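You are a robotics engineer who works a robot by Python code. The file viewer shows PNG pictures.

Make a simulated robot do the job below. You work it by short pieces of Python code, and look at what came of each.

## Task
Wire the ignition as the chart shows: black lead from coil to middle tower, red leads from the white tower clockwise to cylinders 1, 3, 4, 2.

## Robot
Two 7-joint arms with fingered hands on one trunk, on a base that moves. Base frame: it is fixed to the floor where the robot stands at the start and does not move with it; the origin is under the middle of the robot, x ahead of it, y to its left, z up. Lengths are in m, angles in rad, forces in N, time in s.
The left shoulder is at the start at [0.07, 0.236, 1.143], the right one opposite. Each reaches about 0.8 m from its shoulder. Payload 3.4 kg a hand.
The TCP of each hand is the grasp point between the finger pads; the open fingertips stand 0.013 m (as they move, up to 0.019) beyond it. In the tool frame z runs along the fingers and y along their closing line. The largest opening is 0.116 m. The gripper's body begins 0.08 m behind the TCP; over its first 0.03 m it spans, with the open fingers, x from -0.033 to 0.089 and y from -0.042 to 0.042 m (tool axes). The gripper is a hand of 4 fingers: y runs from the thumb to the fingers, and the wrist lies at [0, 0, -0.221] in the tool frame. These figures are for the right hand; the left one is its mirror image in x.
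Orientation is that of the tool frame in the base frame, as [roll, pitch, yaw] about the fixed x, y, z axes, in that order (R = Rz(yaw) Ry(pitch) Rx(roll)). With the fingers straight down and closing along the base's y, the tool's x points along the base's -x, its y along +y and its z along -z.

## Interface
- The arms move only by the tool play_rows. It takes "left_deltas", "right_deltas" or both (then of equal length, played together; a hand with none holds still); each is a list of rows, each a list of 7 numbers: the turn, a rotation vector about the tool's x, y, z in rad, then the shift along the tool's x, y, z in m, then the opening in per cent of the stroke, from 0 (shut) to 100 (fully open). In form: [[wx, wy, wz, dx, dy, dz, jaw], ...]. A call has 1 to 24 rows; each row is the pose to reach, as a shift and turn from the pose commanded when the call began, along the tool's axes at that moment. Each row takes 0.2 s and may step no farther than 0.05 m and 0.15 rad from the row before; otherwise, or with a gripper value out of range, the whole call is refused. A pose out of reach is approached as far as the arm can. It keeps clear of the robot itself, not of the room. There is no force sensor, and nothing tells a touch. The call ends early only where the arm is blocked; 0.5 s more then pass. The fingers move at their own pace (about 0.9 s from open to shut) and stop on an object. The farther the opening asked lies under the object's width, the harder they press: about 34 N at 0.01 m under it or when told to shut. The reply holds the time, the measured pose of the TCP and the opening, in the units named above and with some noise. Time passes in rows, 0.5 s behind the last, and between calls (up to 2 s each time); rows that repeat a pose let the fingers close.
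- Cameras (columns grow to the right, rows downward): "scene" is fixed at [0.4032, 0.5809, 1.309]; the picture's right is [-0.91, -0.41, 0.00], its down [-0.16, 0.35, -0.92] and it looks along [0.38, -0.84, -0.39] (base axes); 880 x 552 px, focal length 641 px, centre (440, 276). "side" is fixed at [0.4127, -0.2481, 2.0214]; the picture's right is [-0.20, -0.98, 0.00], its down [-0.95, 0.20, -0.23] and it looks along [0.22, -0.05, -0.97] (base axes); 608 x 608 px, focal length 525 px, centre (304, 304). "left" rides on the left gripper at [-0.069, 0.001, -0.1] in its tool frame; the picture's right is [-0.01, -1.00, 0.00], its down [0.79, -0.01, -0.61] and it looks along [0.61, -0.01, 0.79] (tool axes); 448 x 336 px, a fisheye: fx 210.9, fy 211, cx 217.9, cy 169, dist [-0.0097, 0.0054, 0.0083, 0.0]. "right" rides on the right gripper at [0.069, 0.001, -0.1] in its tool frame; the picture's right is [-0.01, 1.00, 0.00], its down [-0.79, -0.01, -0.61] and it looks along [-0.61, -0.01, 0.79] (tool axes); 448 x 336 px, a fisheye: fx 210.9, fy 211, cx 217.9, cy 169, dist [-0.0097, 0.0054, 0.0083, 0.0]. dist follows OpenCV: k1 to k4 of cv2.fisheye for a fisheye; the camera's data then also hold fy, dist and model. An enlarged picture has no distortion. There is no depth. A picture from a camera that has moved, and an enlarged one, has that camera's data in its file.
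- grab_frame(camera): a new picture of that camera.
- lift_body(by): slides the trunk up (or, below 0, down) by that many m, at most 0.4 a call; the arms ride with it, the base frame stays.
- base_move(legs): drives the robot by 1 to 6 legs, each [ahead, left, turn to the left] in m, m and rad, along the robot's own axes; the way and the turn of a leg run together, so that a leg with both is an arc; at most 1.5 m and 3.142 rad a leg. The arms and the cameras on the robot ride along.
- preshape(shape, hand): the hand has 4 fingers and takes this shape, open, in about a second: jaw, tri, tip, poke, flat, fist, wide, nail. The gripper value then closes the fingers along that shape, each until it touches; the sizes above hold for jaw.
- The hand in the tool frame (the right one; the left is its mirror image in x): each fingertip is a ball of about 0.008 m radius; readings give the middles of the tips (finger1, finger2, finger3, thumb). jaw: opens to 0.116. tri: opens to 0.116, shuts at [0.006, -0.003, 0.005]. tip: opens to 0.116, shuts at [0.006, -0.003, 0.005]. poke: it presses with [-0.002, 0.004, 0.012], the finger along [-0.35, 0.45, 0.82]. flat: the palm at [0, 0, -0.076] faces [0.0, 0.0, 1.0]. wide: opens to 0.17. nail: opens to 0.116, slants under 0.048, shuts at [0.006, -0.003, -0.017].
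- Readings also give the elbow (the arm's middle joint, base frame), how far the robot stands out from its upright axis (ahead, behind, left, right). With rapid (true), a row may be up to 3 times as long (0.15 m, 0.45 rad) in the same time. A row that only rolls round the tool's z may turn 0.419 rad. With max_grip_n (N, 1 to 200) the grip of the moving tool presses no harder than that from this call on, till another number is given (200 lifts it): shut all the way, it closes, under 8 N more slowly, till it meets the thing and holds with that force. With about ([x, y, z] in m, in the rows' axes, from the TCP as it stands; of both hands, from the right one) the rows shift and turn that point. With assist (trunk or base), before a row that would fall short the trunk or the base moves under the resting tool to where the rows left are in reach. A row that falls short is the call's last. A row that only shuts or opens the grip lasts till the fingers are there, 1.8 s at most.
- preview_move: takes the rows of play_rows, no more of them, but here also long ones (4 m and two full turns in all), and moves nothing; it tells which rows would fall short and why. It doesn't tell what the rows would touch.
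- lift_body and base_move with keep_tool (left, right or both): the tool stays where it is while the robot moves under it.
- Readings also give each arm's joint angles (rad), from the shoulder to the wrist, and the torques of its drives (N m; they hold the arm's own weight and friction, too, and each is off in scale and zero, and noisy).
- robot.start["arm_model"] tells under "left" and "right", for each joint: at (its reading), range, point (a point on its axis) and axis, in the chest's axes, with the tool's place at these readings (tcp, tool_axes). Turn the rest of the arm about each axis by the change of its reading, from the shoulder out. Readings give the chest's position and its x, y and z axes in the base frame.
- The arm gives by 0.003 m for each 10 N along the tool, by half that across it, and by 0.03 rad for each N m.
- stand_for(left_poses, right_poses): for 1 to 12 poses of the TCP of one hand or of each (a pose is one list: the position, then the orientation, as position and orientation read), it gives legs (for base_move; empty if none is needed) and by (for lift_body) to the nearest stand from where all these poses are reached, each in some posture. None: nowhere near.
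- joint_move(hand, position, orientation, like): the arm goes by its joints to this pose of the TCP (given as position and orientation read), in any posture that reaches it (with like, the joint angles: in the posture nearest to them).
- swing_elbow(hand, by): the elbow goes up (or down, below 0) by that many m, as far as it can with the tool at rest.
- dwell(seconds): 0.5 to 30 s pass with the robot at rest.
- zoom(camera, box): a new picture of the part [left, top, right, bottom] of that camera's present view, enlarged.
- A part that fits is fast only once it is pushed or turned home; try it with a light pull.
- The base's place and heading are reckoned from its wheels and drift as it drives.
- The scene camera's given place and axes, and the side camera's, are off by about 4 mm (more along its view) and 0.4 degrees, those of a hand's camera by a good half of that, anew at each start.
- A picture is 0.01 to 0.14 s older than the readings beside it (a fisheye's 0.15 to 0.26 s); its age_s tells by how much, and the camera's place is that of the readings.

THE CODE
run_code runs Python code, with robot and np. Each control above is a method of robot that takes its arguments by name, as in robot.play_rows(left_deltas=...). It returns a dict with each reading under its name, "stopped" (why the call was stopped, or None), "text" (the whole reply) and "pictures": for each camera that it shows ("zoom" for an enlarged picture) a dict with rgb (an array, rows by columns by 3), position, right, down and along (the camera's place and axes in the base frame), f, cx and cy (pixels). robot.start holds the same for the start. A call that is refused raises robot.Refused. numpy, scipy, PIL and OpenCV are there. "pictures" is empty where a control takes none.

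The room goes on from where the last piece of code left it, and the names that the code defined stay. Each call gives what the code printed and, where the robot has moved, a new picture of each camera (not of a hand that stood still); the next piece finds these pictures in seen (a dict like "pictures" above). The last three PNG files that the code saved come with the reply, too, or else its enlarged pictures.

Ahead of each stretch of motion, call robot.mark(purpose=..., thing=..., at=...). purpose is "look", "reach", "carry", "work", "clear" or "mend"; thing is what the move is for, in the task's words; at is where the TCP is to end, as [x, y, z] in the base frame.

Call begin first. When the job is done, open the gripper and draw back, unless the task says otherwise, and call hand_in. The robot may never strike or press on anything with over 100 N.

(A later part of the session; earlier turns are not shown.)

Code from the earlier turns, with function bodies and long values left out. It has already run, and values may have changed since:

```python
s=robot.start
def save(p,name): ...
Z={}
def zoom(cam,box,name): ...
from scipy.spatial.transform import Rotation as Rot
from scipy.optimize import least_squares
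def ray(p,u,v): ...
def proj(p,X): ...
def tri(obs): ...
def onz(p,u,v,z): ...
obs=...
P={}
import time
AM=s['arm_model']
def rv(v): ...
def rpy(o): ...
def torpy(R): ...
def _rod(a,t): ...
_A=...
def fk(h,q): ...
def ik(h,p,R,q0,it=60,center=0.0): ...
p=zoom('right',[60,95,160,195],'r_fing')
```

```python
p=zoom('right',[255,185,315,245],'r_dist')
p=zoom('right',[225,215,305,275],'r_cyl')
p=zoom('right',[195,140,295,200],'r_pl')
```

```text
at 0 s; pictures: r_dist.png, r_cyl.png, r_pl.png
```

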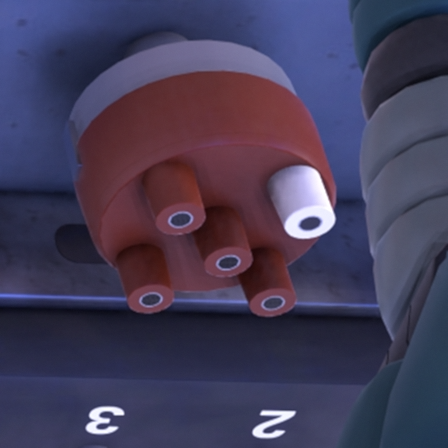

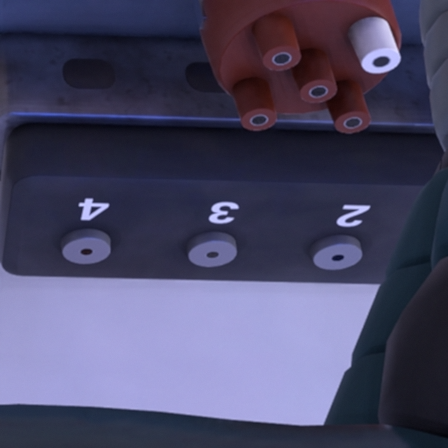

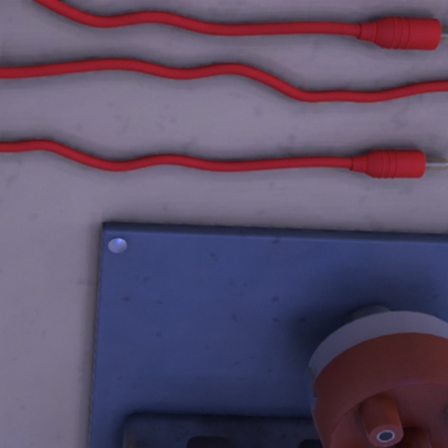

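```python
p=zoom('left',[145,0,215,90],'l_a')
p=zoom('left',[270,30,385,110],'l_b')
p=zoom('right',[100,115,200,255],'r_K')
```

```text
at 0 s; pictures: l_a.png, l_b.png, r_K.png
```

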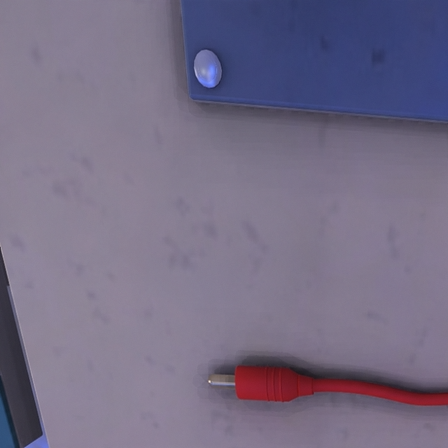

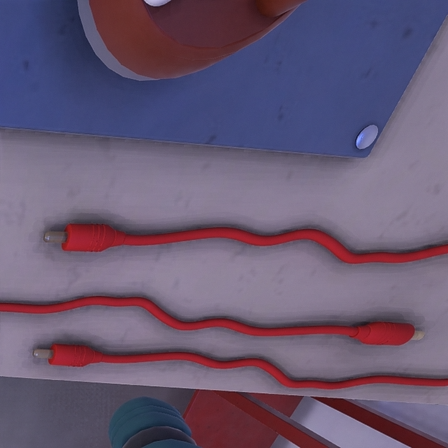

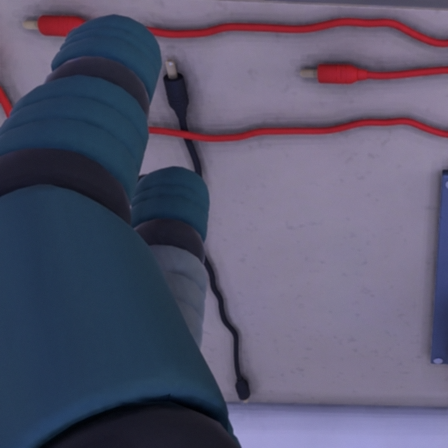

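```python
p=zoom('scene',[440,400,586,492],'c_sc1')
p=zoom('scene',[230,340,376,432],'c_sc2')
p=zoom('side',[290,295,390,395],'s_sc')
```

```text
at 0 s; pictures: c_sc1.png, c_sc2.png, s_sc.png
```

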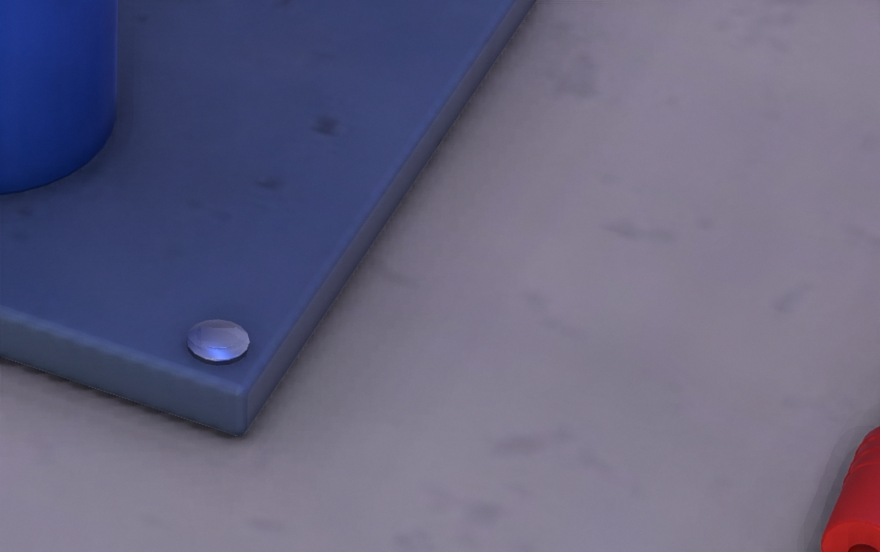

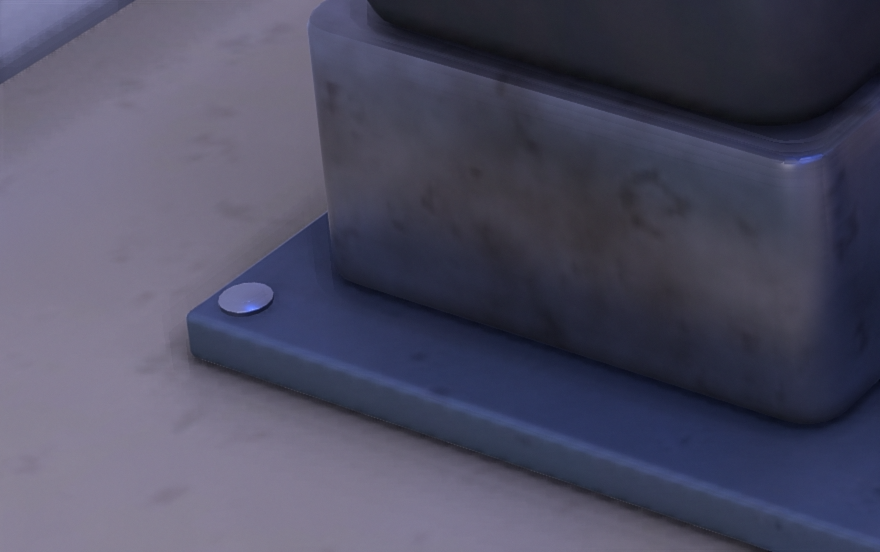

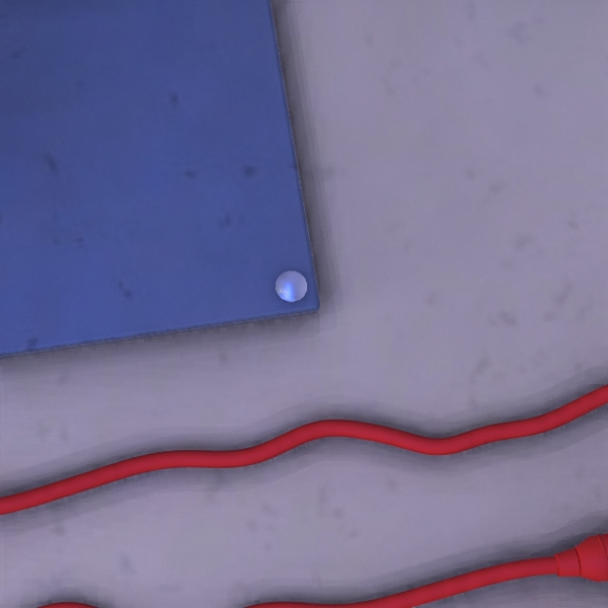

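```python
for i in range(3):
    r=robot.grab_frame(camera='right');p=r['pictures']['right'];print(p['position'],p['along'],p['right'],list(r.keys())[:6])
CAM={}
for n in Z:
    CAM[n]={'s':'side','z':None,'c':'scene','r':'right','l':'left'}[n[0]]
CAM.update(z1='side',z2='scene',z3='scene',scene='scene',side='side')
GRP={n:0 for n in Z}   # moment index
STAND={0:0}
def add(n,*o): obs.setdefault(n,[]).extend(o)
add('W',('r_dist',310,222.5));add('T2',('r_dist',180.5,219));add('M',('r_dist',228.5,262));add('T4',('r_dist',150.5,299.5));add('T3',('r_dist',272.5,303))
add('C4',('r_cyl',86.5,251.5));add('C3',('r_cyl',212.5,254.5));add('C2',('r_cyl',338,257.5))
add('S_fl',('s_coil',171.5,496),('c_sc1',218.5,340),('l_a',207.5,68.5))
add('S_fr',('s_sc',291,286),('r_pl',117.5,245),('l_b',367,137),('z3',257.5,271))
add('Al_tip',('l_b',42.5,237));add('Cl_tip',('l_b',33,353))
add('Bl_tip',('l_Bl',91,216),('c_p4',425,379))
add('Br_tip',('s_p4',408,236),('r_K',298,73),('l_b',426,335))
add('Cr_tip',('s_p1',410,394),('r_fing',162,161))
add('Kn_tip',('r_fing',327,202));add('Dn_tip',('r_fing',92,154))
add('corner_nr',('r_fing',31,118))
del obs['corner_nr'][0]
add('corner_nr',('s_floor',526,318))
COR={c:np.zeros(6) for c in ['scene','side','left','right']}
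ST={0:np.zeros(3)}
GP={}
def cpic(p,cam,stand=0,cor=None,st=None,gp=None):
    cor=(cor or COR)[cam]
    A=np.array([p['right'],p['down'],p['along']]).T
    U,_,Vt=np.linalg.svd(A);A=U@Vt
    pos=np.array(p['position'])+A@cor[:3];A=A@rv(cor[3:])
    if cam in('left','right'):
        if gp is not None:
            pos=pos+gp[:3];A=rv(gp[3:])@A
        t=(st or ST)[stand];Rz=rv([0,0,t[2]]);c0=np.array([0.25,-0.4,0])
        pos=Rz@(pos-c0)+c0+np.array([t[0],t[1],0]);A=Rz@A
    q=dict(p);q.update(position=pos,right=A[:,0],down=A[:,1],along=A[:,2]);return q
def C(n): return cpic(Z[n],CAM[n],STAND[GRP[n]])
levels=[['W','T3','T4','T2','M'],['C1','C2','C3','C4'],['S_fl','S_fr'],['corner_nr','corner_fr'],['Kn_tip','Kf_tip','Dn_tip','Df_tip','Al_tip','Bl_tip','Br_tip','Cl_tip','Cr_tip']]
lsig=[0.0001,0.0001,0.0003,0.0005,0.0008]
def BA(verbose=True):
    names=list(obs);cams=list(COR);stands=[k for k in sorted(set(STAND.values())) if k>0]
    gps=sorted({(CAM[o[0]],GRP[o[0]]) for n in names for o in obs[n] if CAM[o[0]] in('left','right')})
    for k in stands: ST.setdefault(k,np.zeros(3))
    for n in names:
        if n not in P: P[n]=tri([(C(a),u,v) for a,u,v in obs[n]])[0]
    x0=np.concatenate([COR[c] for c in cams]+[ST[k] for k in stands]+[GP.get(g,np.zeros(6)) for g in gps]+[P[n] for n in names])
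    def unpack(x):
        i=0;cor={};st={0:np.zeros(3)};gp={};pp={}
        for c in cams: cor[c]=x[i:i+6];i+=6
        for k in stands: st[k]=x[i:i+3];i+=3
        for g in gps: gp[g]=x[i:i+6];i+=6
        for n in names: pp[n]=x[i:i+3];i+=3
        return cor,st,gp,pp
    pics=sorted({o[0] for n in names for o in obs[n]})
    def res(x,lab=False):
        cor,st,gp,pp=unpack(x);r=[];L=[]
        cp={a:cpic(Z[a],CAM[a],STAND[GRP[a]],cor,st,gp.get((CAM[a],GRP[a]))) for a in pics}
        for n in names:
            sg=2.5 if('tip' in n or 'back' in n or 'corner' in n) else 0.8
            for a,u,v in obs[n]:
                e=(proj(cp[a],pp[n])-[u,v]);r+=list(e/sg);L.append((n,a,e.round(1)))
        for c in cams:
            k=1 if c in('scene','side') else 0.6
            r+=list(cor[c]/(k*np.array([.003,.003,.006,.005,.005,.005])))
        for k in stands: r+=list(st[k]/[.01,.01,.02])
        for g in gps: r+=list(gp[g]/[.0004,.0004,.0004,.0012,.0012,.0012])
        for l,sg in zip(levels,lsig):
            z=np.array([pp[n][2] for n in l]);r+=list((z-z.mean())/sg)
        return L if lab else np.array(r)
    o=least_squares(res,x0,x_scale=0.001,loss='soft_l1',f_scale=2)
    cor,st,gp,pp=unpack(o.x);COR.update(cor);ST.update(st);GP.update(gp);P.update(pp)
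    if verbose:
        print('cost',o.cost)
        for c in cams:print(c,cor[c])
        print(ST)
        for n in names:print(n,pp[n])
        print([l for l in res(o.x,True) if np.abs(l[2]).max()>2.5])
BA()
```

```text
[ 0.224  -0.3716  1.2775] [ 0.6059 -0.0045 -0.7955] [0.0091 1.     0.0012] ['stopped', 'text', 'taken', 'pictures']
[ 0.224  -0.3716  1.2775] [ 0.6059 -0.0045 -0.7955] [0.0091 1.     0.0012] ['stopped', 'text', 'taken', 'pictures']
[ 0.224  -0.3716  1.2775] [ 0.6059 -0.0045 -0.7955] [0.0091 1.     0.0012] ['stopped', 'text', 'taken', 'pictures']
cost 7.884908179344618
scene [-0.0002  0.0005  0.0044 -0.0075  0.0003  0.0012]
side [-0.0001 -0.0005 -0.0002  0.0007  0.0015 -0.003 ]
left [-0.0016  0.0013 -0.0005 -0.0009 -0.0035 -0.0001]
right [-0.0013  0.0001  0.0035 -0.0013 -0.0009 -0.0003]
{0: array([0., 0., 0.])}
W [ 0.6308 -0.1669  0.9486]
T3 [ 0.6815 -0.1699  0.9486]
T4 [ 0.6786 -0.2205  0.9486]
T2 [ 0.6279 -0.2176  0.9487]
M [ 0.6547 -0.1936  0.9486]
C1 [ 0.8346 -0.0639  0.943 ]
C2 [ 0.8301 -0.1435  0.943 ]
C3 [ 0.8258 -0.2233  0.943 ]
C4 [ 0.8214 -0.3029  0.943 ]
COIL [ 0.679  -0.0252  0.9486]
Kn_tip [ 0.4484 -0.6076  0.8279]
Kn_back [ 0.5063 -0.6139  0.8262]
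Dn_tip [ 0.4101 -0.7694  0.8274]
Dn_back [ 0.468  -0.7709  0.8268]
Kf_tip [ 0.988  -0.6583  0.8274]
Kf_back [ 0.9286 -0.654   0.8279]
Df_tip [ 0.9518 -0.7839  0.8274]
Df_back [ 0.8928 -0.7817  0.8281]
Al_tip [ 0.5284 -0.1683  0.8274]
Cl_tip [ 0.4453 -0.1781  0.8273]
corner_nr [ 0.3862 -0.8068  0.8188]
corner_fr [ 0.9927 -0.8412  0.8189]
S_fl [0.6068 0.0236 0.8316]
S_fr [ 0.5854 -0.3646  0.8315]
Bl_tip [0.4831 0.0437 0.8272]
Br_tip [ 0.4622 -0.4983  0.8275]
Cr_tip [ 0.4147 -0.7194  0.8275]
[]
at 0 s; pictures: none, as the robot has not moved
```

```python
ZP=0.8275
c=C('l_Bl')
pts=[onz(c,*uv,ZP) for uv in [(91,216),(146,221),(198,223),(240,224),(258,225),(284,226)]]
print('along',[round(np.linalg.norm(q-pts[0]),4) for q in pts])
for a,b in [((170,191),(170,252)),((120,206),(120,231)),((284,211),(284,242)),((320,213),(320,239)),((215,192),(215,255))]:
    print('dia',np.linalg.norm(onz(c,*a,ZP)-onz(c,*b,ZP)))
c=C('s_p3');print('dia',np.linalg.norm(onz(c,170,171,ZP)-onz(c,176,216,ZP)))
print('hole',np.linalg.norm(onz(C('s_cyl12'),115,300,.943)-onz(C('s_cyl12'),137,300,.943)),'boss',np.linalg.norm(onz(C('s_cyl12'),84,300,.943)-onz(C('s_cyl12'),168,300,.943)))
print('tower',np.linalg.norm(onz(C('s_dist'),178,307,.9486)-onz(C('s_dist'),231,307,.9486)))
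# boss height
c=C('c_cyl');o,d=ray(c,180.5,435.5);hd=d[:2]/np.linalg.norm(d[:2]);fr=P['C1']-0.0145*np.r_[hd,0]
print([ (dz,proj(c,fr-[0,0,dz]).round()) for dz in (0,.004,.005,.006,.007)])
c=C('c_dist');o,d=ray(c,498,239);hd=d[:2]/np.linalg.norm(d[:2]);fr=P['W']-0.01*np.r_[hd,0]
print([ (dz,proj(c,fr-[0,0,dz]).round()) for dz in (0,.018,.02,.022)])
PL={}
def plug_on_table(pic,tip,back):
    c=C(pic);t=onz(c,*tip,ZP);b=onz(c,*back,ZP);a=(t-b)/np.linalg.norm(t-b)
    return dict(tip=t,a=a,L=np.linalg.norm(t-b),az=np.degrees(np.arctan2(a[1],a[0])))
PL['Kf']=plug_on_table('s_p2',(111,138),(137,270));PL['Df']=plug_on_table('s_p2',(430,162),(464,291))
PL['Kn']=plug_on_table('s_p1',(95,364),(70,210));PL['Dn']=plug_on_table('s_p1',(543,379),(501,227))
PL['Ar']=plug_on_table('s_p1',(312,145),(162,158));PL['Cr']=plug_on_table('s_p1',(410,394),(254,415))
PL['Al']=plug_on_table('s_p3',(110,206),(264,177));PL['Cl']=plug_on_table('s_p3',(177,425),(334,403))
PL['Br']=plug_on_table('s_p4',(408,236),(253,261));PL['Bl']=plug_on_table('l_Bl',(91,216),(284,226))
for k,v in PL.items():print(k,v)
```

```text
along [np.float64(0.0), np.float64(0.0166), np.float64(0.0324), np.float64(0.0452), np.float64(0.0507), np.float64(0.0587)]
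dia 0.017128549491137
dia 0.00702405088036713
dia 0.0086943226631516
dia 0.007280311959097365
dia 0.01767628699322026
dia 0.016766561103980594
hole 0.007819588188811953 boss 0.02985660947196705
tower 0.01807394448501989
[(0, array([183., 464.])), (0.004, array([184., 481.])), (0.005, array([184., 485.])), (0.006, array([184., 489.])), (0.007, array([185., 493.]))]
[(0, array([497., 258.])), (0.018, array([493., 332.])), (0.02, array([493., 340.])), (0.022, array([493., 348.]))]
Kf {'tip': array([ 0.9879, -0.6584,  0.8275]), 'a': array([ 0.9974, -0.0714,  0.    ]), 'L': np.float64(0.05933177625222984), 'az': np.float64(-4.095928019836342)}
Df {'tip': array([ 0.9515, -0.7839,  0.8275]), 'a': array([ 0.9994, -0.0341,  0.    ]), 'L': np.float64(0.05811198636255697), 'az': np.float64(-1.9526844347284809)}
Kn {'tip': array([ 0.4486, -0.6076,  0.8275]), 'a': array([-0.9946,  0.1034,  0.    ]), 'L': np.float64(0.057788445798170225), 'az': np.float64(174.06516423720956)}
Dn {'tip': array([ 0.4102, -0.7693,  0.8275]), 'a': array([-0.9998,  0.0223,  0.    ]), 'L': np.float64(0.057565424420910644), 'az': np.float64(178.720117346461)}
Ar {'tip': array([ 0.5118, -0.7097,  0.8275]), 'a': array([-0.1132, -0.9936,  0.    ]), 'L': np.float64(0.05726670181432811), 'az': np.float64(-96.4975535178456)}
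Cr {'tip': array([ 0.4147, -0.7193,  0.8275]), 'a': array([-0.0691, -0.9976,  0.    ]), 'L': np.float64(0.05903101782576528), 'az': np.float64(-93.95957608687051)}
Al {'tip': array([ 0.5285, -0.1685,  0.8275]), 'a': array([0.0148, 0.9999, 0.    ]), 'L': np.float64(0.0580000637977135), 'az': np.float64(89.15339749839801)}
Cl {'tip': array([ 0.4456, -0.1782,  0.8275]), 'a': array([0.0639, 0.998 , 0.    ]), 'L': np.float64(0.0578272019691213), 'az': np.float64(86.33440287140549)}
Br {'tip': array([ 0.4619, -0.4979,  0.8275]), 'a': array([-0.0427, -0.9991,  0.    ]), 'L': np.float64(0.05856843791503537), 'az': np.float64(-92.44565646908154)}
Bl {'tip': array([0.4837, 0.0433, 0.8275]), 'a': array([0.0375, 0.9993, 0.    ]), 'L': np.float64(0.05865073154061742), 'az': np.float64(87.85037821974358)}
at 0 s; pictures: none, as the robot has not moved
```

```python
UP=np.array([0,0,1.]);D=np.radians
def hz(az): return np.array([np.cos(D(az)),np.sin(D(az)),0])
SG=0.022;PIN=0.0145
def gpose(h,G,a,n,th):
    z=a*np.sin(D(th))-n*np.cos(D(th));c=a*np.cos(D(th))+n*np.sin(D(th))
    x=c if h=='right' else -c
    return G+0.019*c-0.005*z,np.array([x,np.cross(z,x),z]).T
def pickpose(h,pl,th,dz=0,sg=SG): return gpose(h,pl['tip']-pl['a']*(PIN+sg)+UP*dz,pl['a'],UP,th)
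def inspose(h,sock,u,th,dz=0,sg=SG): return gpose(h,P[sock]+UP*(sg+dz),-UP,hz(u),th)
KEY={
'Kf':('right',pickpose('right',PL['Kf'],65)),
'M0':('right',inspose('right','M',-3,65)),
'M87':('right',inspose('right','M',87,65)),
'Kn_L':('left',pickpose('left',dict(tip=np.array([0.58,-0.54,ZP]),a=hz(250)),42)),
'Kn_R':('right',pickpose('right',dict(tip=np.array([0.58,-0.54,ZP]),a=hz(250)),42)),
'coil_L':('left',inspose('left','COIL',160,42)),
'Bl':('left',pickpose('left',PL['Bl'],65)),'Br':('right',pickpose('right',PL['Br'],65)),
'C1':('left',inspose('left','C1',100,65)),'W':('right',inspose('right','W',185,65)),
'Al':('left',pickpose('left',PL['Al'],65)),'Ar':('right',pickpose('right',PL['Ar'],65)),
'T3':('left',inspose('left','T3',60,65)),'C3':('right',inspose('right','C3',-70,65)),
'Df':('right',pickpose('right',PL['Df'],65)),'C4':('right',inspose('right','C4',-30,65)),
'Cl':('left',pickpose('left',PL['Cl'],65)),'Cr':('right',pickpose('right',PL['Cr'],65)),
'C2':('left',inspose('left','C2',90,65)),'T2':('right',inspose('right','T2',240,65)),
}
def tochest(p,R,st):
    Rz=rv([0,0,st[2]]);return Rz.T@(p-np.array([st[0]+.003,st[1]+.002,st[3]])),Rz.T@R
rng=np.random.default_rng(0)
def best(h,p,R,n=6):
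    rg=_A[h]['rg'];out=[]
    for k in range(n):
        q0=np.array([1.0,0.6,0,1.3,0,0,0])+rng.uniform(-1,1,7)*[.8,.6,1,.3,1.5,1.5,2.5]
        q,e,pts=ik(h,p,R,q0,it=35,center=0.3)
        if e<1e-3: out.append((np.minimum(q-rg[:,0],rg[:,1]-q).min(),q,pts))
    return max(out,key=lambda t:t[0]) if out else (-1,None,None)
t0=time.time()
for st in [(0.22,-0.30,0,1.20),(0.27,-0.30,0,1.20),(0.27,-0.30,0,1.30),(0.27,-0.38,0,1.25)]:
    print(st,{k:round(float(best(h,*tochest(*ps,st),n=5)[0]),2) for k,(h,ps) in KEY.items()},time.time()-t0)
```

```text
(0.22, -0.3, 0, 1.2) {'Kf': 0.42, 'M0': -1.0, 'M87': -1.0, 'Kn_L': 0.32, 'Kn_R': -1.0, 'coil_L': 0.08, 'Bl': -1.0, 'Br': -1.0, 'C1': 0.71, 'W': 0.02, 'Al': -1.0, 'Ar': 0.17, 'T3': 0.39, 'C3': -1.0, 'Df': 0.73, 'C4': -1.0, 'Cl': -1.0, 'Cr': 0.06, 'C2': 0.56, 'T2': 0.49} 1.7291591167449951
(0.27, -0.3, 0, 1.2) {'Kf': 0.92, 'M0': 0.14, 'M87': -1.0, 'Kn_L': 0.37, 'Kn_R': 0.08, 'coil_L': -1.0, 'Bl': 0.22, 'Br': 0.01, 'C1': 0.42, 'W': 0.09, 'Al': -1.0, 'Ar': -1.0, 'T3': 0.52, 'C3': 0.38, 'Df': 1.09, 'C4': -1.0, 'Cl': -1.0, 'Cr': 0.17, 'C2': 0.47, 'T2': 0.33} 2.9128048419952393
(0.27, -0.3, 0, 1.3) {'Kf': 0.69, 'M0': 0.16, 'M87': -1.0, 'Kn_L': 0.25, 'Kn_R': 0.06, 'coil_L': 0.15, 'Bl': 0.24, 'Br': 0.06, 'C1': 0.27, 'W': 0.27, 'Al': -1.0, 'Ar': 0.01, 'T3': 0.05, 'C3': 0.22, 'Df': 0.4, 'C4': -1.0, 'Cl': -1.0, 'Cr': 0.22, 'C2': 0.79, 'T2': 0.44} 4.009732961654663
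(0.27, -0.38, 0, 1.25) {'Kf': 0.63, 'M0': -1.0, 'M87': -1.0, 'Kn_L': 0.35, 'Kn_R': 0.1, 'coil_L': 0.19, 'Bl': 0.36, 'Br': -1.0, 'C1': 0.6, 'W': -1.0, 'Al': 0.04, 'Ar': 0.14, 'T3': 0.66, 'C3': -1.0, 'Df': 0.96, 'C4': -1.0, 'Cl': 0.09, 'Cr': 0.26, 'C2': 0.76, 'T2': 0.43} 5.212086200714111
at 0 s; pictures: none, as the robot has not moved
```

```python
R0=np.array([[0,1,0],[1,0,0],[0,0,-1.]])
SH={'left':np.array([0.0676,0.238,0]),'right':np.array([0.0676,-0.2342,0])}
e0=np.array([0.029,0,-0.2735]);f0=np.array([-0.029,0,-0.3035])
q4s=np.linspace(0.2,2.6,500);ds=np.array([np.linalg.norm(e0+rv([0,-q,0])@f0) for q in q4s])
PSI=np.radians(np.arange(0,360,5))
def allik(h,p,R):
    sg=1 if h=='left' else -1;rg=_A[h]['rg']
    W=p-0.221*R[:,2];w=W-SH[h];d=np.linalg.norm(w)
    if d>ds[0] or d<ds[-1]: return np.zeros((0,7)),np.zeros(0),np.zeros((0,3))
    q4=np.interp(d,ds[::-1],q4s[::-1]);R4=rv([0,-q4,0]);w0=e0+R4@f0
    ax=np.cross(w0,w);Ra=Rot.from_rotvec(ax/np.linalg.norm(ax)*np.arccos(np.clip(w0@w/d/np.linalg.norm(w0),-1,1)))
    Rs=Rot.from_rotvec(np.outer(PSI,w/d))*Ra
    e=Rs.as_euler('YXZ');E=Rs.apply(e0)+SH[h]
    Rw=(Rs*Rot.from_matrix(R4)).inv()*Rot.from_matrix(R@R0.T)
    g=Rw.as_euler('ZYZ');Q=[];EE=[]
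    wrap=lambda a:(a+np.pi)%(2*np.pi)-np.pi
    for e_ in (e,np.c_[e[:,0]+np.pi,np.pi-e[:,1],e[:,2]+np.pi]):
        for g_ in (g,np.c_[g[:,0]+np.pi,-g[:,1],g[:,2]+np.pi]):
            Q.append(wrap(np.c_[-e_[:,0],sg*e_[:,1],sg*e_[:,2],np.full(len(PSI),q4),sg*g_[:,0],-g_[:,1],sg*g_[:,2]]));EE.append(E)
    Q=np.vstack(Q);EE=np.vstack(EE);m=np.minimum(Q-rg[:,0],rg[:,1]-Q).min(1)
    k=m>0;return Q[k],m[k],EE[k]
import warnings;warnings.filterwarnings('ignore')
st=(0.27,-0.30,0,1.30)
for k,(h,ps) in KEY.items():
    Q,m,E=allik(h,*tochest(*ps,st))
    if len(m):
        i=m.argmax();print(k,len(m),round(m[i],2),Q[i].round(2),(E[i]+[st[0],st[1],st[3]]).round(2),np.linalg.norm(fk(h,Q[i])[0]-tochest(*ps,st)[0]).round(4))
    else:print(k,'none')
def score(st,keys):
    o={}
    for k in keys:
        h,ps=KEY[k];m=allik(h,*tochest(*ps,st))[1];o[k]=round(float(m.max()),2) if len(m) else -1
    return o
for x in (0.15,0.2,0.25,0.3):
  for y in (-0.25,-0.35,-0.45):
    for z in (1.15,1.25,1.35,1.42):
        print(x,y,z,list(score((x,y,0,z),KEY).values()))
```

```text
Kf 103 0.7 [ 0.95  0.57 -1.83  0.73 -0.83 -0.41 -2.07] [ 0.53 -0.66  1.15] 0.0026
M0 48 0.16 [ 1.25 -0.24 -1.54  0.76  1.66 -1.64  2.63] [ 0.58 -0.44  1.22] 0.0009
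M87 none
Kn_L 53 0.32 [ 0.8  -0.08 -1.58  1.09  1.47 -0.76  0.58] [ 0.53 -0.11  1.11] 0.0014
Kn_R 32 0.38 [ 1.28  0.35 -2.19  1.59  1.36 -1.61 -1.38] [ 0.59 -0.6   1.21] 0.0019
coil_L 68 0.15 [-0.55  0.    0.38  2.37  0.69 -1.16 -2.22] [ 0.22 -0.05  1.05] 0.0013
Bl 26 0.3 [-0.6  -0.11 -0.32  1.8   1.79  1.67  0.4 ] [ 0.21 -0.1   1.06] 0.001
Br 16 0.11 [ 1.07 -0.19 -2.46  1.47  1.55 -1.86 -1.13] [ 0.56 -0.46  1.15] 0.002
C1 85 0.9 [ 1.27  0.86 -1.55  1.23 -1.27  1.11  0.41] [0.53 0.13 1.24] 0.0012
W 46 0.3 [ 1.06 -0.1  -1.66  1.73  0.64 -1.69  0.15] [ 0.57 -0.48  1.17] 0.0013
Al 2 0.03 [ 0.99 -0.37 -2.37  1.04  1.45 -1.98 -1.44] [ 0.53 -0.18  1.15] 0.0011
Ar 34 0.34 [-0.43 -0.06 -0.12  1.75  1.95  1.67  0.31] [ 0.25 -0.52  1.04] 0.002
T3 35 0.78 [ 1.35  0.89 -1.7   1.73 -1.32  1.18  0.21] [0.53 0.13 1.25] 0.001
C3 31 0.22 [ 1.32 -0.18 -1.6   0.34 -1.22  1.28  0.07] [ 0.59 -0.46  1.23] 0.0011
Df 104 0.4 [ 0.55  0.45 -0.02  0.44  2.07 -0.38 -0.24] [ 0.49 -0.65  1.11] 0.0026
C4 none
Cl none
Cr 32 0.37 [-0.78  0.06 -0.18  1.95  1.99  1.63  0.48] [ 0.17 -0.54  1.09] 0.002
C2 64 0.88 [ 1.31  0.69 -1.6   1.2  -1.27  1.13  0.38] [0.56 0.09 1.24] 0.0012
T2 68 0.43 [ 1.71  0.25 -2.13  2.08  0.99 -0.78 -0.51] [ 0.61 -0.58  1.32] 0.0011
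0.15 -0.25 1.15 [-1, -1, -1, -1, 0.3, 0.24, 0.13, 0.16, -1, 0.5, -1, 0.27, 0.59, -1, -1, -1, -1, 0.24, -1, 0.64]
0.15 -0.25 1.25 [-1, -1, -1, -1, 0.39, 0.36, 0.16, 0.13, -1, 0.5, -1, 0.34, 0.69, -1, -1, -1, -1, 0.41, -1, 0.68]
0.15 -0.25 1.35 [-1, -1, -1, -1, 0.49, 0.6, 0.23, 0.17, -1, 0.47, -1, 0.44, 0.72, -1, -1, -1, -1, 0.47, -1, 0.84]
0.15 -0.25 1.42 [-1, -1, -1, -1, -1, 0.83, 0.32, -1, -1, 0.42, -1, 0.42, 0.28, -1, -1, -1, -1, 0.54, -1, 0.82]
0.15 -0.35 1.15 [0.35, -1, -1, 0.46, 0.3, 0.36, 0.25, 0.1, -1, 0.12, 0.12, 0.12, 0.51, -1, 0.46, -1, 0.12, 0.19, -1, 0.61]
0.15 -0.35 1.25 [-1, -1, -1, 0.33, 0.35, 0.48, 0.31, 0.09, -1, 0.11, 0.12, 0.19, 0.63, -1, -1, -1, 0.11, 0.24, -1, 0.6]
0.15 -0.35 1.35 [-1, -1, -1, -1, 0.22, 0.71, 0.4, 0.04, -1, 0.06, -1, 0.28, 0.73, -1, -1, -1, 0.11, 0.33, -1, 0.55]
0.15 -0.35 1.42 [-1, -1, -1, -1, -1, 0.94, 0.45, -1, -1, -1, -1, -1, 0.37, -1, -1, -1, -1, 0.38, -1, 0.49]
0.15 -0.45 1.15 [0.41, -1, -1, 0.8, 0.18, 0.61, 0.38, -1, -1, -1, 0.12, 0.14, 0.43, -1, 0.83, -1, 0.14, 0.15, -1, 0.23]
0.15 -0.45 1.25 [-1, -1, -1, 0.69, 0.11, 0.72, 0.46, -1, -1, -1, 0.15, 0.15, 0.55, -1, -1, -1, 0.16, 0.12, -1, 0.22]
0.15 -0.45 1.35 [-1, -1, -1, 0.44, -1, 0.95, 0.55, -1, -1, -1, 0.22, 0.22, 0.61, -1, -1, -1, 0.2, 0.18, -1, 0.16]
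0.15 -0.45 1.42 [-1, -1, -1, -1, -1, 1.19, 0.59, -1, -1, -1, -1, -1, -1, -1, -1, -1, 0.28, 0.27, -1, 0.03]
0.2 -0.25 1.15 [0.79, 0.16, -1, 0.16, 0.29, 0.04, 0.13, 0.18, 0.7, 0.49, -1, 0.27, 0.65, -1, 0.42, -1, -1, 0.11, 0.65, 0.44]
0.2 -0.25 1.25 [-1, 0.09, -1, -1, 0.35, 0.18, 0.18, 0.14, 0.76, 0.49, -1, 0.34, 0.74, -1, -1, -1, -1, 0.4, 0.59, 0.48]
0.2 -0.25 1.35 [-1, -1, -1, -1, 0.47, 0.43, 0.25, 0.15, 0.29, 0.5, -1, 0.44, 0.84, -1, -1, -1, -1, 0.47, -1, 0.64]
0.2 -0.25 1.42 [-1, -1, -1, -1, 0.55, 0.67, 0.28, 0.26, -1, 0.47, -1, 0.51, 0.81, -1, -1, -1, -1, 0.53, -1, 0.82]
0.2 -0.35 1.15 [0.82, -1, -1, 0.55, 0.31, 0.19, 0.27, 0.08, 0.57, 0.13, 0.15, 0.14, 0.56, -1, 0.99, -1, 0.11, 0.18, 0.58, 0.64]
0.2 -0.35 1.25 [0.32, -1, -1, 0.47, 0.34, 0.31, 0.33, 0.09, 0.47, 0.13, 0.12, 0.2, 0.7, -1, 0.33, -1, 0.11, 0.27, 0.5, 0.64]
0.2 -0.35 1.35 [-1, -1, -1, 0.22, 0.41, 0.55, 0.39, 0.06, -1, 0.11, 0.12, 0.29, 0.79, -1, -1, -1, 0.1, 0.33, -1, 0.61]
0.2 -0.35 1.42 [-1, -1, -1, -1, -1, 0.79, 0.44, -1, -1, 0.06, -1, 0.36, 0.86, -1, -1, -1, -1, 0.37, -1, 0.56]
0.2 -0.45 1.15 [0.63, -1, -1, 0.83, 0.24, 0.44, 0.23, -1, -1, -1, 0.12, 0.14, 0.47, -1, 0.94, -1, 0.15, 0.18, -1, 0.27]
0.2 -0.45 1.25 [0.38, -1, -1, 0.8, 0.23, 0.56, 0.48, -1, -1, -1, 0.14, 0.15, 0.61, -1, 0.78, -1, 0.16, 0.12, -1, 0.27]
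0.2 -0.45 1.35 [-1, -1, -1, 0.63, -1, 0.79, 0.55, -1, -1, -1, 0.2, 0.2, 0.74, -1, -1, -1, 0.23, 0.19, -1, 0.23]
0.2 -0.45 1.42 [-1, -1, -1, 0.31, -1, 1.02, 0.6, -1, -1, -1, 0.29, -1, 0.78, -1, -1, -1, 0.26, 0.24, -1, 0.16]
0.25 -0.25 1.15 [1.06, 0.36, 0.09, 0.24, 0.29, -1, 0.15, 0.19, 0.75, 0.46, -1, 0.26, 0.72, 0.47, 0.94, -1, -1, 0.01, 0.74, 0.26]
0.25 -0.25 1.25 [0.73, 0.36, 0.08, 0.14, 0.34, 0.02, 0.18, 0.14, 0.86, 0.45, -1, 0.35, 0.81, 0.41, -1, -1, -1, 0.35, 0.84, 0.3]
0.25 -0.25 1.35 [-1, 0.26, 0.0, -1, 0.43, 0.3, 0.23, 0.16, 0.96, 0.48, -1, 0.44, 0.87, -1, -1, -1, -1, 0.49, 0.84, 0.47]
0.25 -0.25 1.42 [-1, -1, -1, -1, 0.54, 0.54, 0.29, 0.21, 0.68, 0.49, -1, 0.49, 0.92, -1, -1, -1, -1, 0.54, 0.51, 0.66]
0.25 -0.35 1.15 [0.85, -1, -1, 0.61, 0.34, 0.03, 0.14, 0.09, 0.66, 0.11, 0.14, 0.16, 0.62, -1, 1.18, -1, 0.07, 0.08, 0.66, 0.54]
0.25 -0.35 1.25 [0.72, -1, -1, 0.55, 0.35, 0.17, 0.36, 0.07, 0.8, 0.12, 0.13, 0.23, 0.72, -1, 0.91, -1, 0.08, 0.3, 0.79, 0.58]
0.25 -0.35 1.35 [-1, -1, -1, 0.39, 0.4, 0.42, 0.39, 0.07, 0.79, 0.13, 0.12, 0.28, 0.83, -1, -1, -1, 0.1, 0.34, 0.82, 0.64]
0.25 -0.35 1.42 [-1, -1, -1, -1, 0.4, 0.66, 0.44, -1, 0.24, 0.1, -1, 0.35, 0.9, -1, -1, -1, 0.06, 0.38, 0.38, 0.6]
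0.25 -0.45 1.15 [0.66, -1, -1, 0.63, 0.3, 0.31, 0.1, -1, 0.53, -1, 0.13, 0.15, 0.49, -1, 0.94, -1, 0.16, 0.18, 0.57, 0.28]
0.25 -0.45 1.25 [0.5, -1, -1, 0.86, 0.27, 0.43, 0.45, -1, 0.63, -1, 0.15, 0.14, 0.62, -1, 0.87, -1, 0.2, 0.14, 0.69, 0.28]
0.25 -0.45 1.35 [-1, -1, -1, 0.74, 0.21, 0.66, 0.56, -1, -1, -1, 0.22, 0.18, 0.77, -1, 0.29, -1, 0.22, 0.18, 0.5, 0.27]
0.25 -0.45 1.42 [-1, -1, -1, 0.55, -1, 0.89, 0.6, -1, -1, -1, 0.27, 0.28, 0.86, -1, -1, -1, 0.27, 0.24, -1, 0.23]
0.3 -0.25 1.15 [1.04, 0.46, 0.13, 0.27, 0.26, -1, 0.17, 0.2, 0.76, 0.4, -1, 0.13, 0.56, 0.69, 1.22, 0.37, -1, -1, 0.78, 0.1]
0.3 -0.25 1.25 [0.98, 0.47, 0.12, 0.22, 0.34, -1, 0.23, 0.12, 0.91, 0.39, -1, 0.38, 0.6, 0.68, 0.81, 0.46, -1, 0.19, 0.9, 0.15]
0.3 -0.25 1.35 [-1, 0.42, 0.09, 0.01, 0.4, 0.19, 0.26, 0.17, 1.01, 0.42, -1, 0.46, 0.76, 0.56, -1, -1, -1, 0.39, 0.99, 0.33]
0.3 -0.25 1.42 [-1, 0.31, 0.01, -1, 0.51, 0.44, 0.28, 0.21, 1.08, 0.47, -1, 0.5, 0.95, 0.33, -1, -1, -1, 0.57, 0.92, 0.52]
0.3 -0.35 1.15 [0.89, 0.07, -1, 0.64, 0.35, -1, 0.05, 0.07, 0.68, 0.07, 0.14, 0.15, 0.55, 0.34, 0.95, -1, 0.05, 0.01, 0.72, 0.4]
0.3 -0.35 1.25 [0.77, 0.05, -1, 0.6, 0.36, 0.04, 0.36, 0.08, 0.83, 0.09, 0.13, 0.24, 0.59, 0.3, 1.1, -1, 0.06, 0.22, 0.83, 0.44]
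0.3 -0.35 1.35 [0.62, -1, -1, 0.48, 0.4, 0.32, 0.4, 0.07, 0.97, 0.13, 0.11, 0.28, 0.75, -1, 0.51, -1, 0.08, 0.36, 0.93, 0.6]
0.3 -0.35 1.42 [-1, -1, -1, 0.29, 0.45, 0.56, 0.46, -1, 0.94, 0.12, -1, 0.34, 0.93, -1, -1, -1, 0.1, 0.4, 0.98, 0.63]
0.3 -0.45 1.15 [0.72, -1, -1, 0.45, 0.3, 0.2, -1, -1, 0.59, -1, 0.15, 0.18, 0.54, -1, 0.77, -1, 0.17, 0.18, 0.61, 0.25]
0.3 -0.45 1.25 [0.55, -1, -1, 0.68, 0.3, 0.32, 0.33, -1, 0.74, -1, 0.17, 0.12, 0.65, -1, 0.85, -1, 0.2, 0.18, 0.75, 0.26]
0.3 -0.45 1.35 [0.64, -1, -1, 0.82, 0.26, 0.56, 0.5, -1, 0.85, -1, 0.21, 0.17, 0.82, -1, 0.86, -1, 0.25, 0.2, 0.86, 0.28]
0.3 -0.45 1.42 [-1, -1, -1, 0.67, 0.01, 0.72, 0.6, -1, 0.43, -1, 0.26, 0.24, 0.93, -1, -1, -1, 0.27, 0.25, 0.73, 0.26]
at 0 s; pictures: none, as the robot has not moved
```

```python
def tp(x,y,az): return dict(tip=np.array([x,y,ZP]),a=hz(az))
KEY={
'Kf':('right',pickpose('right',PL['Kf'],65)),
'M177':('right',inspose('right','M',177,65)),
'M267':('right',inspose('right','M',267,65)),
'Kn_L':('left',pickpose('left',tp(.58,-.54,250),45)),
'coil':('left',inspose('left','COIL',150,45)),
'Al':('right',pickpose('right',PL['Al'],55)),
'Bl':('right',pickpose('right',PL['Bl'],55)),
'Cl':('right',pickpose('right',PL['Cl'],55)),
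'W':('right',inspose('right','W',185,55)),
'tr':('left',pickpose('left',tp(.52,-.52,260),60)),
'C1':('left',inspose('left','C1',150,60)),
'C3':('right',inspose('right','C3',235,60)),
'tr3':('left',pickpose('left',tp(.63,-.5,235),50)),
'T3':('left',inspose('left','T3',60,55)),
'Df':('right',pickpose('right',PL['Df'],60)),
'T4':('right',inspose('right','T4',270,60)),
'C4L':('left',inspose('left','C4',190,60)),
'T2':('right',inspose('right','T2',200,55)),
'C2':('left',inspose('left','C2',150,60)),
}
print(list(KEY))
for x in (0.17,0.21,0.25):
  for y in (-0.25,-0.30,-0.35):
    for z in (1.143,1.2,1.25,1.3):
        v=list(score((x,y,0,z),KEY).values());print(x,y,z,min(v),v)
```

```text
['Kf', 'M177', 'M267', 'Kn_L', 'coil', 'Al', 'Bl', 'Cl', 'W', 'tr', 'C1', 'C3', 'tr3', 'T3', 'Df', 'T4', 'C4L', 'T2', 'C2']
0.17 -0.25 1.143 -1 [0.41, 0.53, 0.84, 0.11, 0.25, 0.45, 0.47, 0.15, 0.49, 0.51, 0.95, 0.64, -1, 0.61, -1, 0.89, 0.23, 0.38, 0.94]
0.17 -0.25 1.2 -1 [-1, 0.53, 0.84, -1, 0.29, 0.59, 0.45, 0.3, 0.49, 0.46, 0.99, 0.63, -1, 0.65, -1, 0.91, 0.22, 0.4, 0.98]
0.17 -0.25 1.25 -1 [-1, 0.53, 0.83, -1, 0.36, 0.74, 0.42, 0.46, 0.5, 0.4, 1.08, 0.6, -1, 0.7, -1, 0.89, 0.18, 0.45, 0.96]
0.17 -0.25 1.3 -1 [-1, 0.52, 0.8, -1, 0.46, 0.92, 0.36, 0.65, 0.5, 0.29, 1.07, 0.55, -1, 0.73, -1, 0.86, 0.1, 0.53, 0.91]
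0.17 -0.3 1.143 -1 [0.64, 0.36, 0.67, 0.34, 0.31, 0.53, 0.28, 0.23, 0.33, 0.68, 0.93, 0.47, -1, 0.55, 0.37, 0.76, 0.44, 0.53, 0.93]
0.17 -0.3 1.2 -1 [-1, 0.36, 0.67, 0.28, 0.35, 0.67, 0.26, 0.38, 0.33, 0.64, 1.03, 0.46, -1, 0.62, -1, 0.76, 0.43, 0.55, 1.01]
0.17 -0.3 1.25 -1 [-1, 0.35, 0.66, 0.17, 0.42, 0.82, 0.22, 0.54, 0.33, 0.58, 1.06, 0.42, -1, 0.67, -1, 0.74, 0.41, 0.6, 1.05]
0.17 -0.3 1.3 -1 [-1, 0.34, 0.64, -1, 0.52, 0.86, 0.15, 0.72, 0.33, 0.49, 1.15, 0.34, -1, 0.68, -1, 0.71, 0.36, 0.64, 1.03]
0.17 -0.35 1.143 0.09 [0.74, 0.16, 0.5, 0.53, 0.41, 0.64, 0.09, 0.34, 0.14, 0.76, 0.95, 0.24, 0.25, 0.49, 0.72, 0.6, 0.62, 0.47, 0.95]
0.17 -0.35 1.2 -1 [0.24, 0.16, 0.5, 0.48, 0.44, 0.77, 0.05, 0.48, 0.14, 0.81, 1.0, 0.22, -1, 0.57, 0.28, 0.59, 0.61, 0.47, 1.01]
0.17 -0.35 1.25 -1 [-1, 0.16, 0.48, 0.41, 0.51, 0.77, -1, 0.64, 0.14, 0.75, 1.09, 0.13, -1, 0.6, -1, 0.57, 0.59, 0.47, 1.09]
0.17 -0.35 1.3 -1 [-1, 0.14, 0.46, 0.28, 0.61, 0.7, -1, 0.82, 0.14, 0.66, 1.11, -1, -1, 0.64, -1, 0.54, 0.55, 0.47, 1.12]
0.21 -0.25 1.143 -1 [0.91, 0.52, 0.73, 0.21, 0.09, 0.32, 0.47, 0.04, 0.47, 0.54, 0.9, 0.77, -1, 0.67, 0.58, 0.79, 0.34, 0.26, 0.91]
0.21 -0.25 1.2 -1 [0.64, 0.52, 0.74, 0.15, 0.14, 0.46, 0.47, 0.21, 0.45, 0.5, 0.92, 0.77, -1, 0.7, -1, 0.8, 0.33, 0.28, 0.92]
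0.21 -0.25 1.25 -1 [-1, 0.52, 0.77, 0.05, 0.22, 0.62, 0.45, 0.38, 0.46, 0.45, 0.96, 0.74, -1, 0.76, -1, 0.84, 0.31, 0.33, 0.97]
0.21 -0.25 1.3 -1 [-1, 0.52, 0.83, -1, 0.32, 0.8, 0.4, 0.56, 0.46, 0.37, 1.04, 0.7, -1, 0.81, -1, 0.91, 0.27, 0.41, 1.03]
0.21 -0.3 1.143 0.13 [0.93, 0.36, 0.73, 0.41, 0.16, 0.4, 0.29, 0.13, 0.31, 0.72, 0.92, 0.61, 0.25, 0.61, 0.88, 0.84, 0.53, 0.41, 0.88]
0.21 -0.3 1.2 -1 [0.79, 0.36, 0.73, 0.37, 0.21, 0.54, 0.28, 0.29, 0.31, 0.68, 0.94, 0.61, -1, 0.67, 0.62, 0.83, 0.52, 0.43, 0.89]
0.21 -0.3 1.25 -1 [0.36, 0.36, 0.72, 0.31, 0.28, 0.69, 0.25, 0.45, 0.32, 0.63, 0.98, 0.58, -1, 0.73, -1, 0.82, 0.51, 0.48, 0.94]
0.21 -0.3 1.3 -1 [-1, 0.36, 0.7, 0.19, 0.38, 0.87, 0.2, 0.63, 0.33, 0.56, 1.06, 0.54, -1, 0.76, -1, 0.79, 0.48, 0.56, 1.01]
0.21 -0.35 1.143 0.1 [0.84, 0.17, 0.56, 0.59, 0.27, 0.51, 0.1, 0.25, 0.13, 0.62, 0.95, 0.43, 0.47, 0.54, 1.06, 0.67, 0.67, 0.45, 0.88]
0.21 -0.35 1.2 0.08 [0.75, 0.17, 0.56, 0.56, 0.31, 0.65, 0.08, 0.4, 0.13, 0.77, 0.99, 0.43, 0.38, 0.63, 0.86, 0.67, 0.69, 0.45, 0.9]
0.21 -0.35 1.25 0.04 [0.54, 0.17, 0.55, 0.5, 0.38, 0.8, 0.04, 0.55, 0.14, 0.8, 1.04, 0.4, 0.16, 0.67, 0.54, 0.65, 0.68, 0.46, 0.94]
0.21 -0.35 1.3 -1 [-1, 0.17, 0.53, 0.42, 0.48, 0.75, -1, 0.74, 0.14, 0.73, 1.11, 0.34, -1, 0.7, -1, 0.63, 0.65, 0.47, 1.02]
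0.25 -0.25 1.143 -1 [1.07, 0.51, 0.57, 0.27, -1, 0.2, 0.46, -1, 0.42, 0.55, 0.7, 0.87, 0.17, 0.7, 0.95, 0.61, 0.41, 0.15, 0.71]
0.25 -0.25 1.2 0.0 [1.0, 0.5, 0.57, 0.23, 0.0, 0.35, 0.47, 0.13, 0.41, 0.53, 0.71, 0.86, 0.02, 0.78, 0.71, 0.62, 0.4, 0.17, 0.72]
0.25 -0.25 1.25 -1 [0.73, 0.49, 0.6, 0.17, 0.08, 0.51, 0.46, 0.31, 0.4, 0.49, 0.76, 0.85, -1, 0.79, -1, 0.66, 0.39, 0.23, 0.76]
0.25 -0.25 1.3 -1 [-1, 0.5, 0.67, 0.05, 0.2, 0.69, 0.42, 0.5, 0.41, 0.43, 0.83, 0.81, -1, 0.84, -1, 0.73, 0.36, 0.32, 0.84]
0.25 -0.3 1.143 0.03 [0.95, 0.35, 0.69, 0.46, 0.03, 0.28, 0.28, 0.05, 0.27, 0.63, 0.72, 0.71, 0.4, 0.66, 1.15, 0.7, 0.57, 0.32, 0.68]
0.25 -0.3 1.2 0.08 [0.89, 0.34, 0.69, 0.43, 0.08, 0.43, 0.29, 0.22, 0.26, 0.71, 0.74, 0.71, 0.32, 0.7, 0.97, 0.71, 0.57, 0.34, 0.69]
0.25 -0.3 1.25 0.16 [0.84, 0.35, 0.72, 0.38, 0.16, 0.58, 0.27, 0.38, 0.28, 0.67, 0.78, 0.69, 0.19, 0.76, 0.71, 0.75, 0.57, 0.39, 0.74]
0.25 -0.3 1.3 -1 [0.43, 0.35, 0.75, 0.31, 0.26, 0.76, 0.23, 0.57, 0.3, 0.61, 0.85, 0.65, -1, 0.81, -1, 0.82, 0.55, 0.47, 0.81]
0.25 -0.35 1.143 0.09 [0.85, 0.17, 0.59, 0.64, 0.14, 0.4, 0.09, 0.18, 0.09, 0.49, 0.77, 0.54, 0.58, 0.58, 1.18, 0.72, 0.69, 0.41, 0.68]
0.25 -0.35 1.2 0.09 [0.81, 0.17, 0.59, 0.61, 0.18, 0.54, 0.09, 0.33, 0.1, 0.64, 0.79, 0.53, 0.52, 0.65, 1.14, 0.72, 0.68, 0.4, 0.7]
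0.25 -0.35 1.25 0.06 [0.72, 0.17, 0.59, 0.57, 0.26, 0.69, 0.06, 0.49, 0.12, 0.8, 0.83, 0.51, 0.43, 0.71, 0.92, 0.71, 0.71, 0.42, 0.74]
0.25 -0.35 1.3 -1 [0.58, 0.17, 0.57, 0.5, 0.36, 0.79, -1, 0.67, 0.14, 0.78, 0.91, 0.48, 0.26, 0.77, 0.58, 0.69, 0.7, 0.44, 0.82]
at 0 s; pictures: none, as the robot has not moved
```

```python
from scipy.spatial.transform import Slerp, RotationSpline
from scipy.interpolate import PchipInterpolator, CubicSpline
LAST=s
def meas(h,r=None):
    r=r or LAST;return np.array(r[h+'_position']),rpy(r[h+'_orientation'])
def torows(p0,R0_,poses):
    rows=[]
    for p,R,j in poses:
        rows.append([float(v) for v in np.r_[Rot.from_matrix(R0_.T@R).as_rotvec(),R0_.T@(p-p0),j]])
    return rows
def dense(wps,n=200):
    # wps: list of (p,R,jaw); smooth curve through them, parameter = nominal rows
    t=[0]
    for a,b in zip(wps[:-1],wps[1:]):
        t.append(t[-1]+max(np.linalg.norm(a[0]-b[0])/0.045,Rot.from_matrix(a[1].T@b[1]).magnitude()/0.14,0.3))
    t=np.array(t);tt=np.linspace(0,t[-1],n)
    ps=PchipInterpolator(t,np.array([w[0] for w in wps]))(tt)
    Rs=Slerp(t,Rot.from_matrix([w[1] for w in wps]))(tt)
    js=np.interp(tt,t,[w[2] for w in wps])
    return ps,Rs,js
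def sample(dn,N=None,dp=0.045,dr=0.14,ease=True):
    ps,Rs,js=dn
    c=np.r_[0,np.cumsum(np.maximum(np.linalg.norm(np.diff(ps,axis=0),axis=1)/dp,(Rs[:-1].inv()*Rs[1:]).magnitude()/dr)+1e-9)]
    def prof(N):
        w=np.ones(N)
        if ease and N>=3: w[0]=0.55;w[-1]=0.45
        return w
    if N is None:
        N=1
        while prof(N).sum()<c[-1]:N+=1
    w=prof(N);u=np.cumsum(w)/w.sum()*c[-1];i=np.arange(len(c));ii=np.clip(np.interp(u,c,i),0,len(c)-1)
    R=Slerp(i,Rs)(ii).as_matrix()
    return [(np.array([np.interp(k,i,ps[:,a]) for a in range(3)]),R[m],float(np.interp(k,i,js))) for m,k in enumerate(ii)]
def dp_check(h,poses,st,q0,verbose=True):
    # follow the poses in my own model, staying near the last posture and away from limits
    q=np.array(q0);out=[]
    for p,R,j in poses:
        Q,m,E=allik(h,*tochest(p,R,st))
        if not len(m): out.append(None);continue
        c=((Q-q)**2).sum(1)+0.02/(m+0.05);i=c.argmin();out.append((Q[i],m[i],np.abs(Q[i]-q).max(),E[i]+[st[0],st[1],st[3]]));q=Q[i]
    if verbose:
        for k,o in enumerate(out): print(k,None if o is None else (o[0].round(2),round(o[1],2),round(o[2],2),o[3].round(2)))
    return out
st=(0.23,-0.30,0,1.18)
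pK,RK=pickpose('right',PL['Kf'],65)
pre=pK-0.05*RK[:,2]+UP*0.03
Q,m,E=allik('right',*tochest(pre,RK,st))
for q,mm,e in list(zip(Q,m,E))[::3]:print(q.round(2),round(mm,2),(e+[st[0],st[1],st[3]]).round(2))
```

```text
[ 0.33  0.19  0.14  1.49  0.26 -0.72  1.45] 0.59 [ 0.41 -0.59  0.94]
[ 0.37  0.01  0.32  1.49  0.24 -0.76  1.2 ] 0.41 [ 0.42 -0.55  0.94]
[ 0.45 -0.16  0.51  1.49  0.2  -0.8   0.97] 0.24 [ 0.44 -0.5   0.95]
[ 0.56 -0.31  0.72  1.49  0.16 -0.83  0.74] 0.09 [ 0.46 -0.47  0.97]
[ 1.63 -0.4   2.27  1.49 -0.14 -0.84 -0.53] 0.0 [ 0.56 -0.45  1.18]
[ 1.76 -0.26  2.5   1.49 -0.19 -0.81 -0.75] 0.07 [ 0.57 -0.48  1.21]
[ 1.61  0.93 -2.24  1.49 -0.11 -0.55 -2.63] 0.33 [ 0.48 -0.74  1.17]
[ 1.31  1.01 -1.81  1.49 -0.03 -0.54 -2.96] 0.04 [ 0.46 -0.75  1.13]
[ 0.75  0.96 -1.03  1.49  0.11 -0.55  2.78] 0.23 [ 0.43 -0.74  1.06]
[ 0.53  0.84 -0.67  1.49  0.17 -0.57  2.46] 0.54 [ 0.42 -0.73  1.02]
[ 0.4   0.68 -0.39  1.49  0.22 -0.61  2.16] 0.84 [ 0.41 -0.7   0.99]
[ 0.34  0.5  -0.17  1.49  0.25 -0.65  1.88] 0.9 [ 0.4  -0.66  0.96]
[ 0.32  0.31  0.02  1.49  0.26 -0.69  1.62] 0.72 [ 0.41 -0.62  0.94]
at 0 s; pictures: none, as the robot has not moved
```

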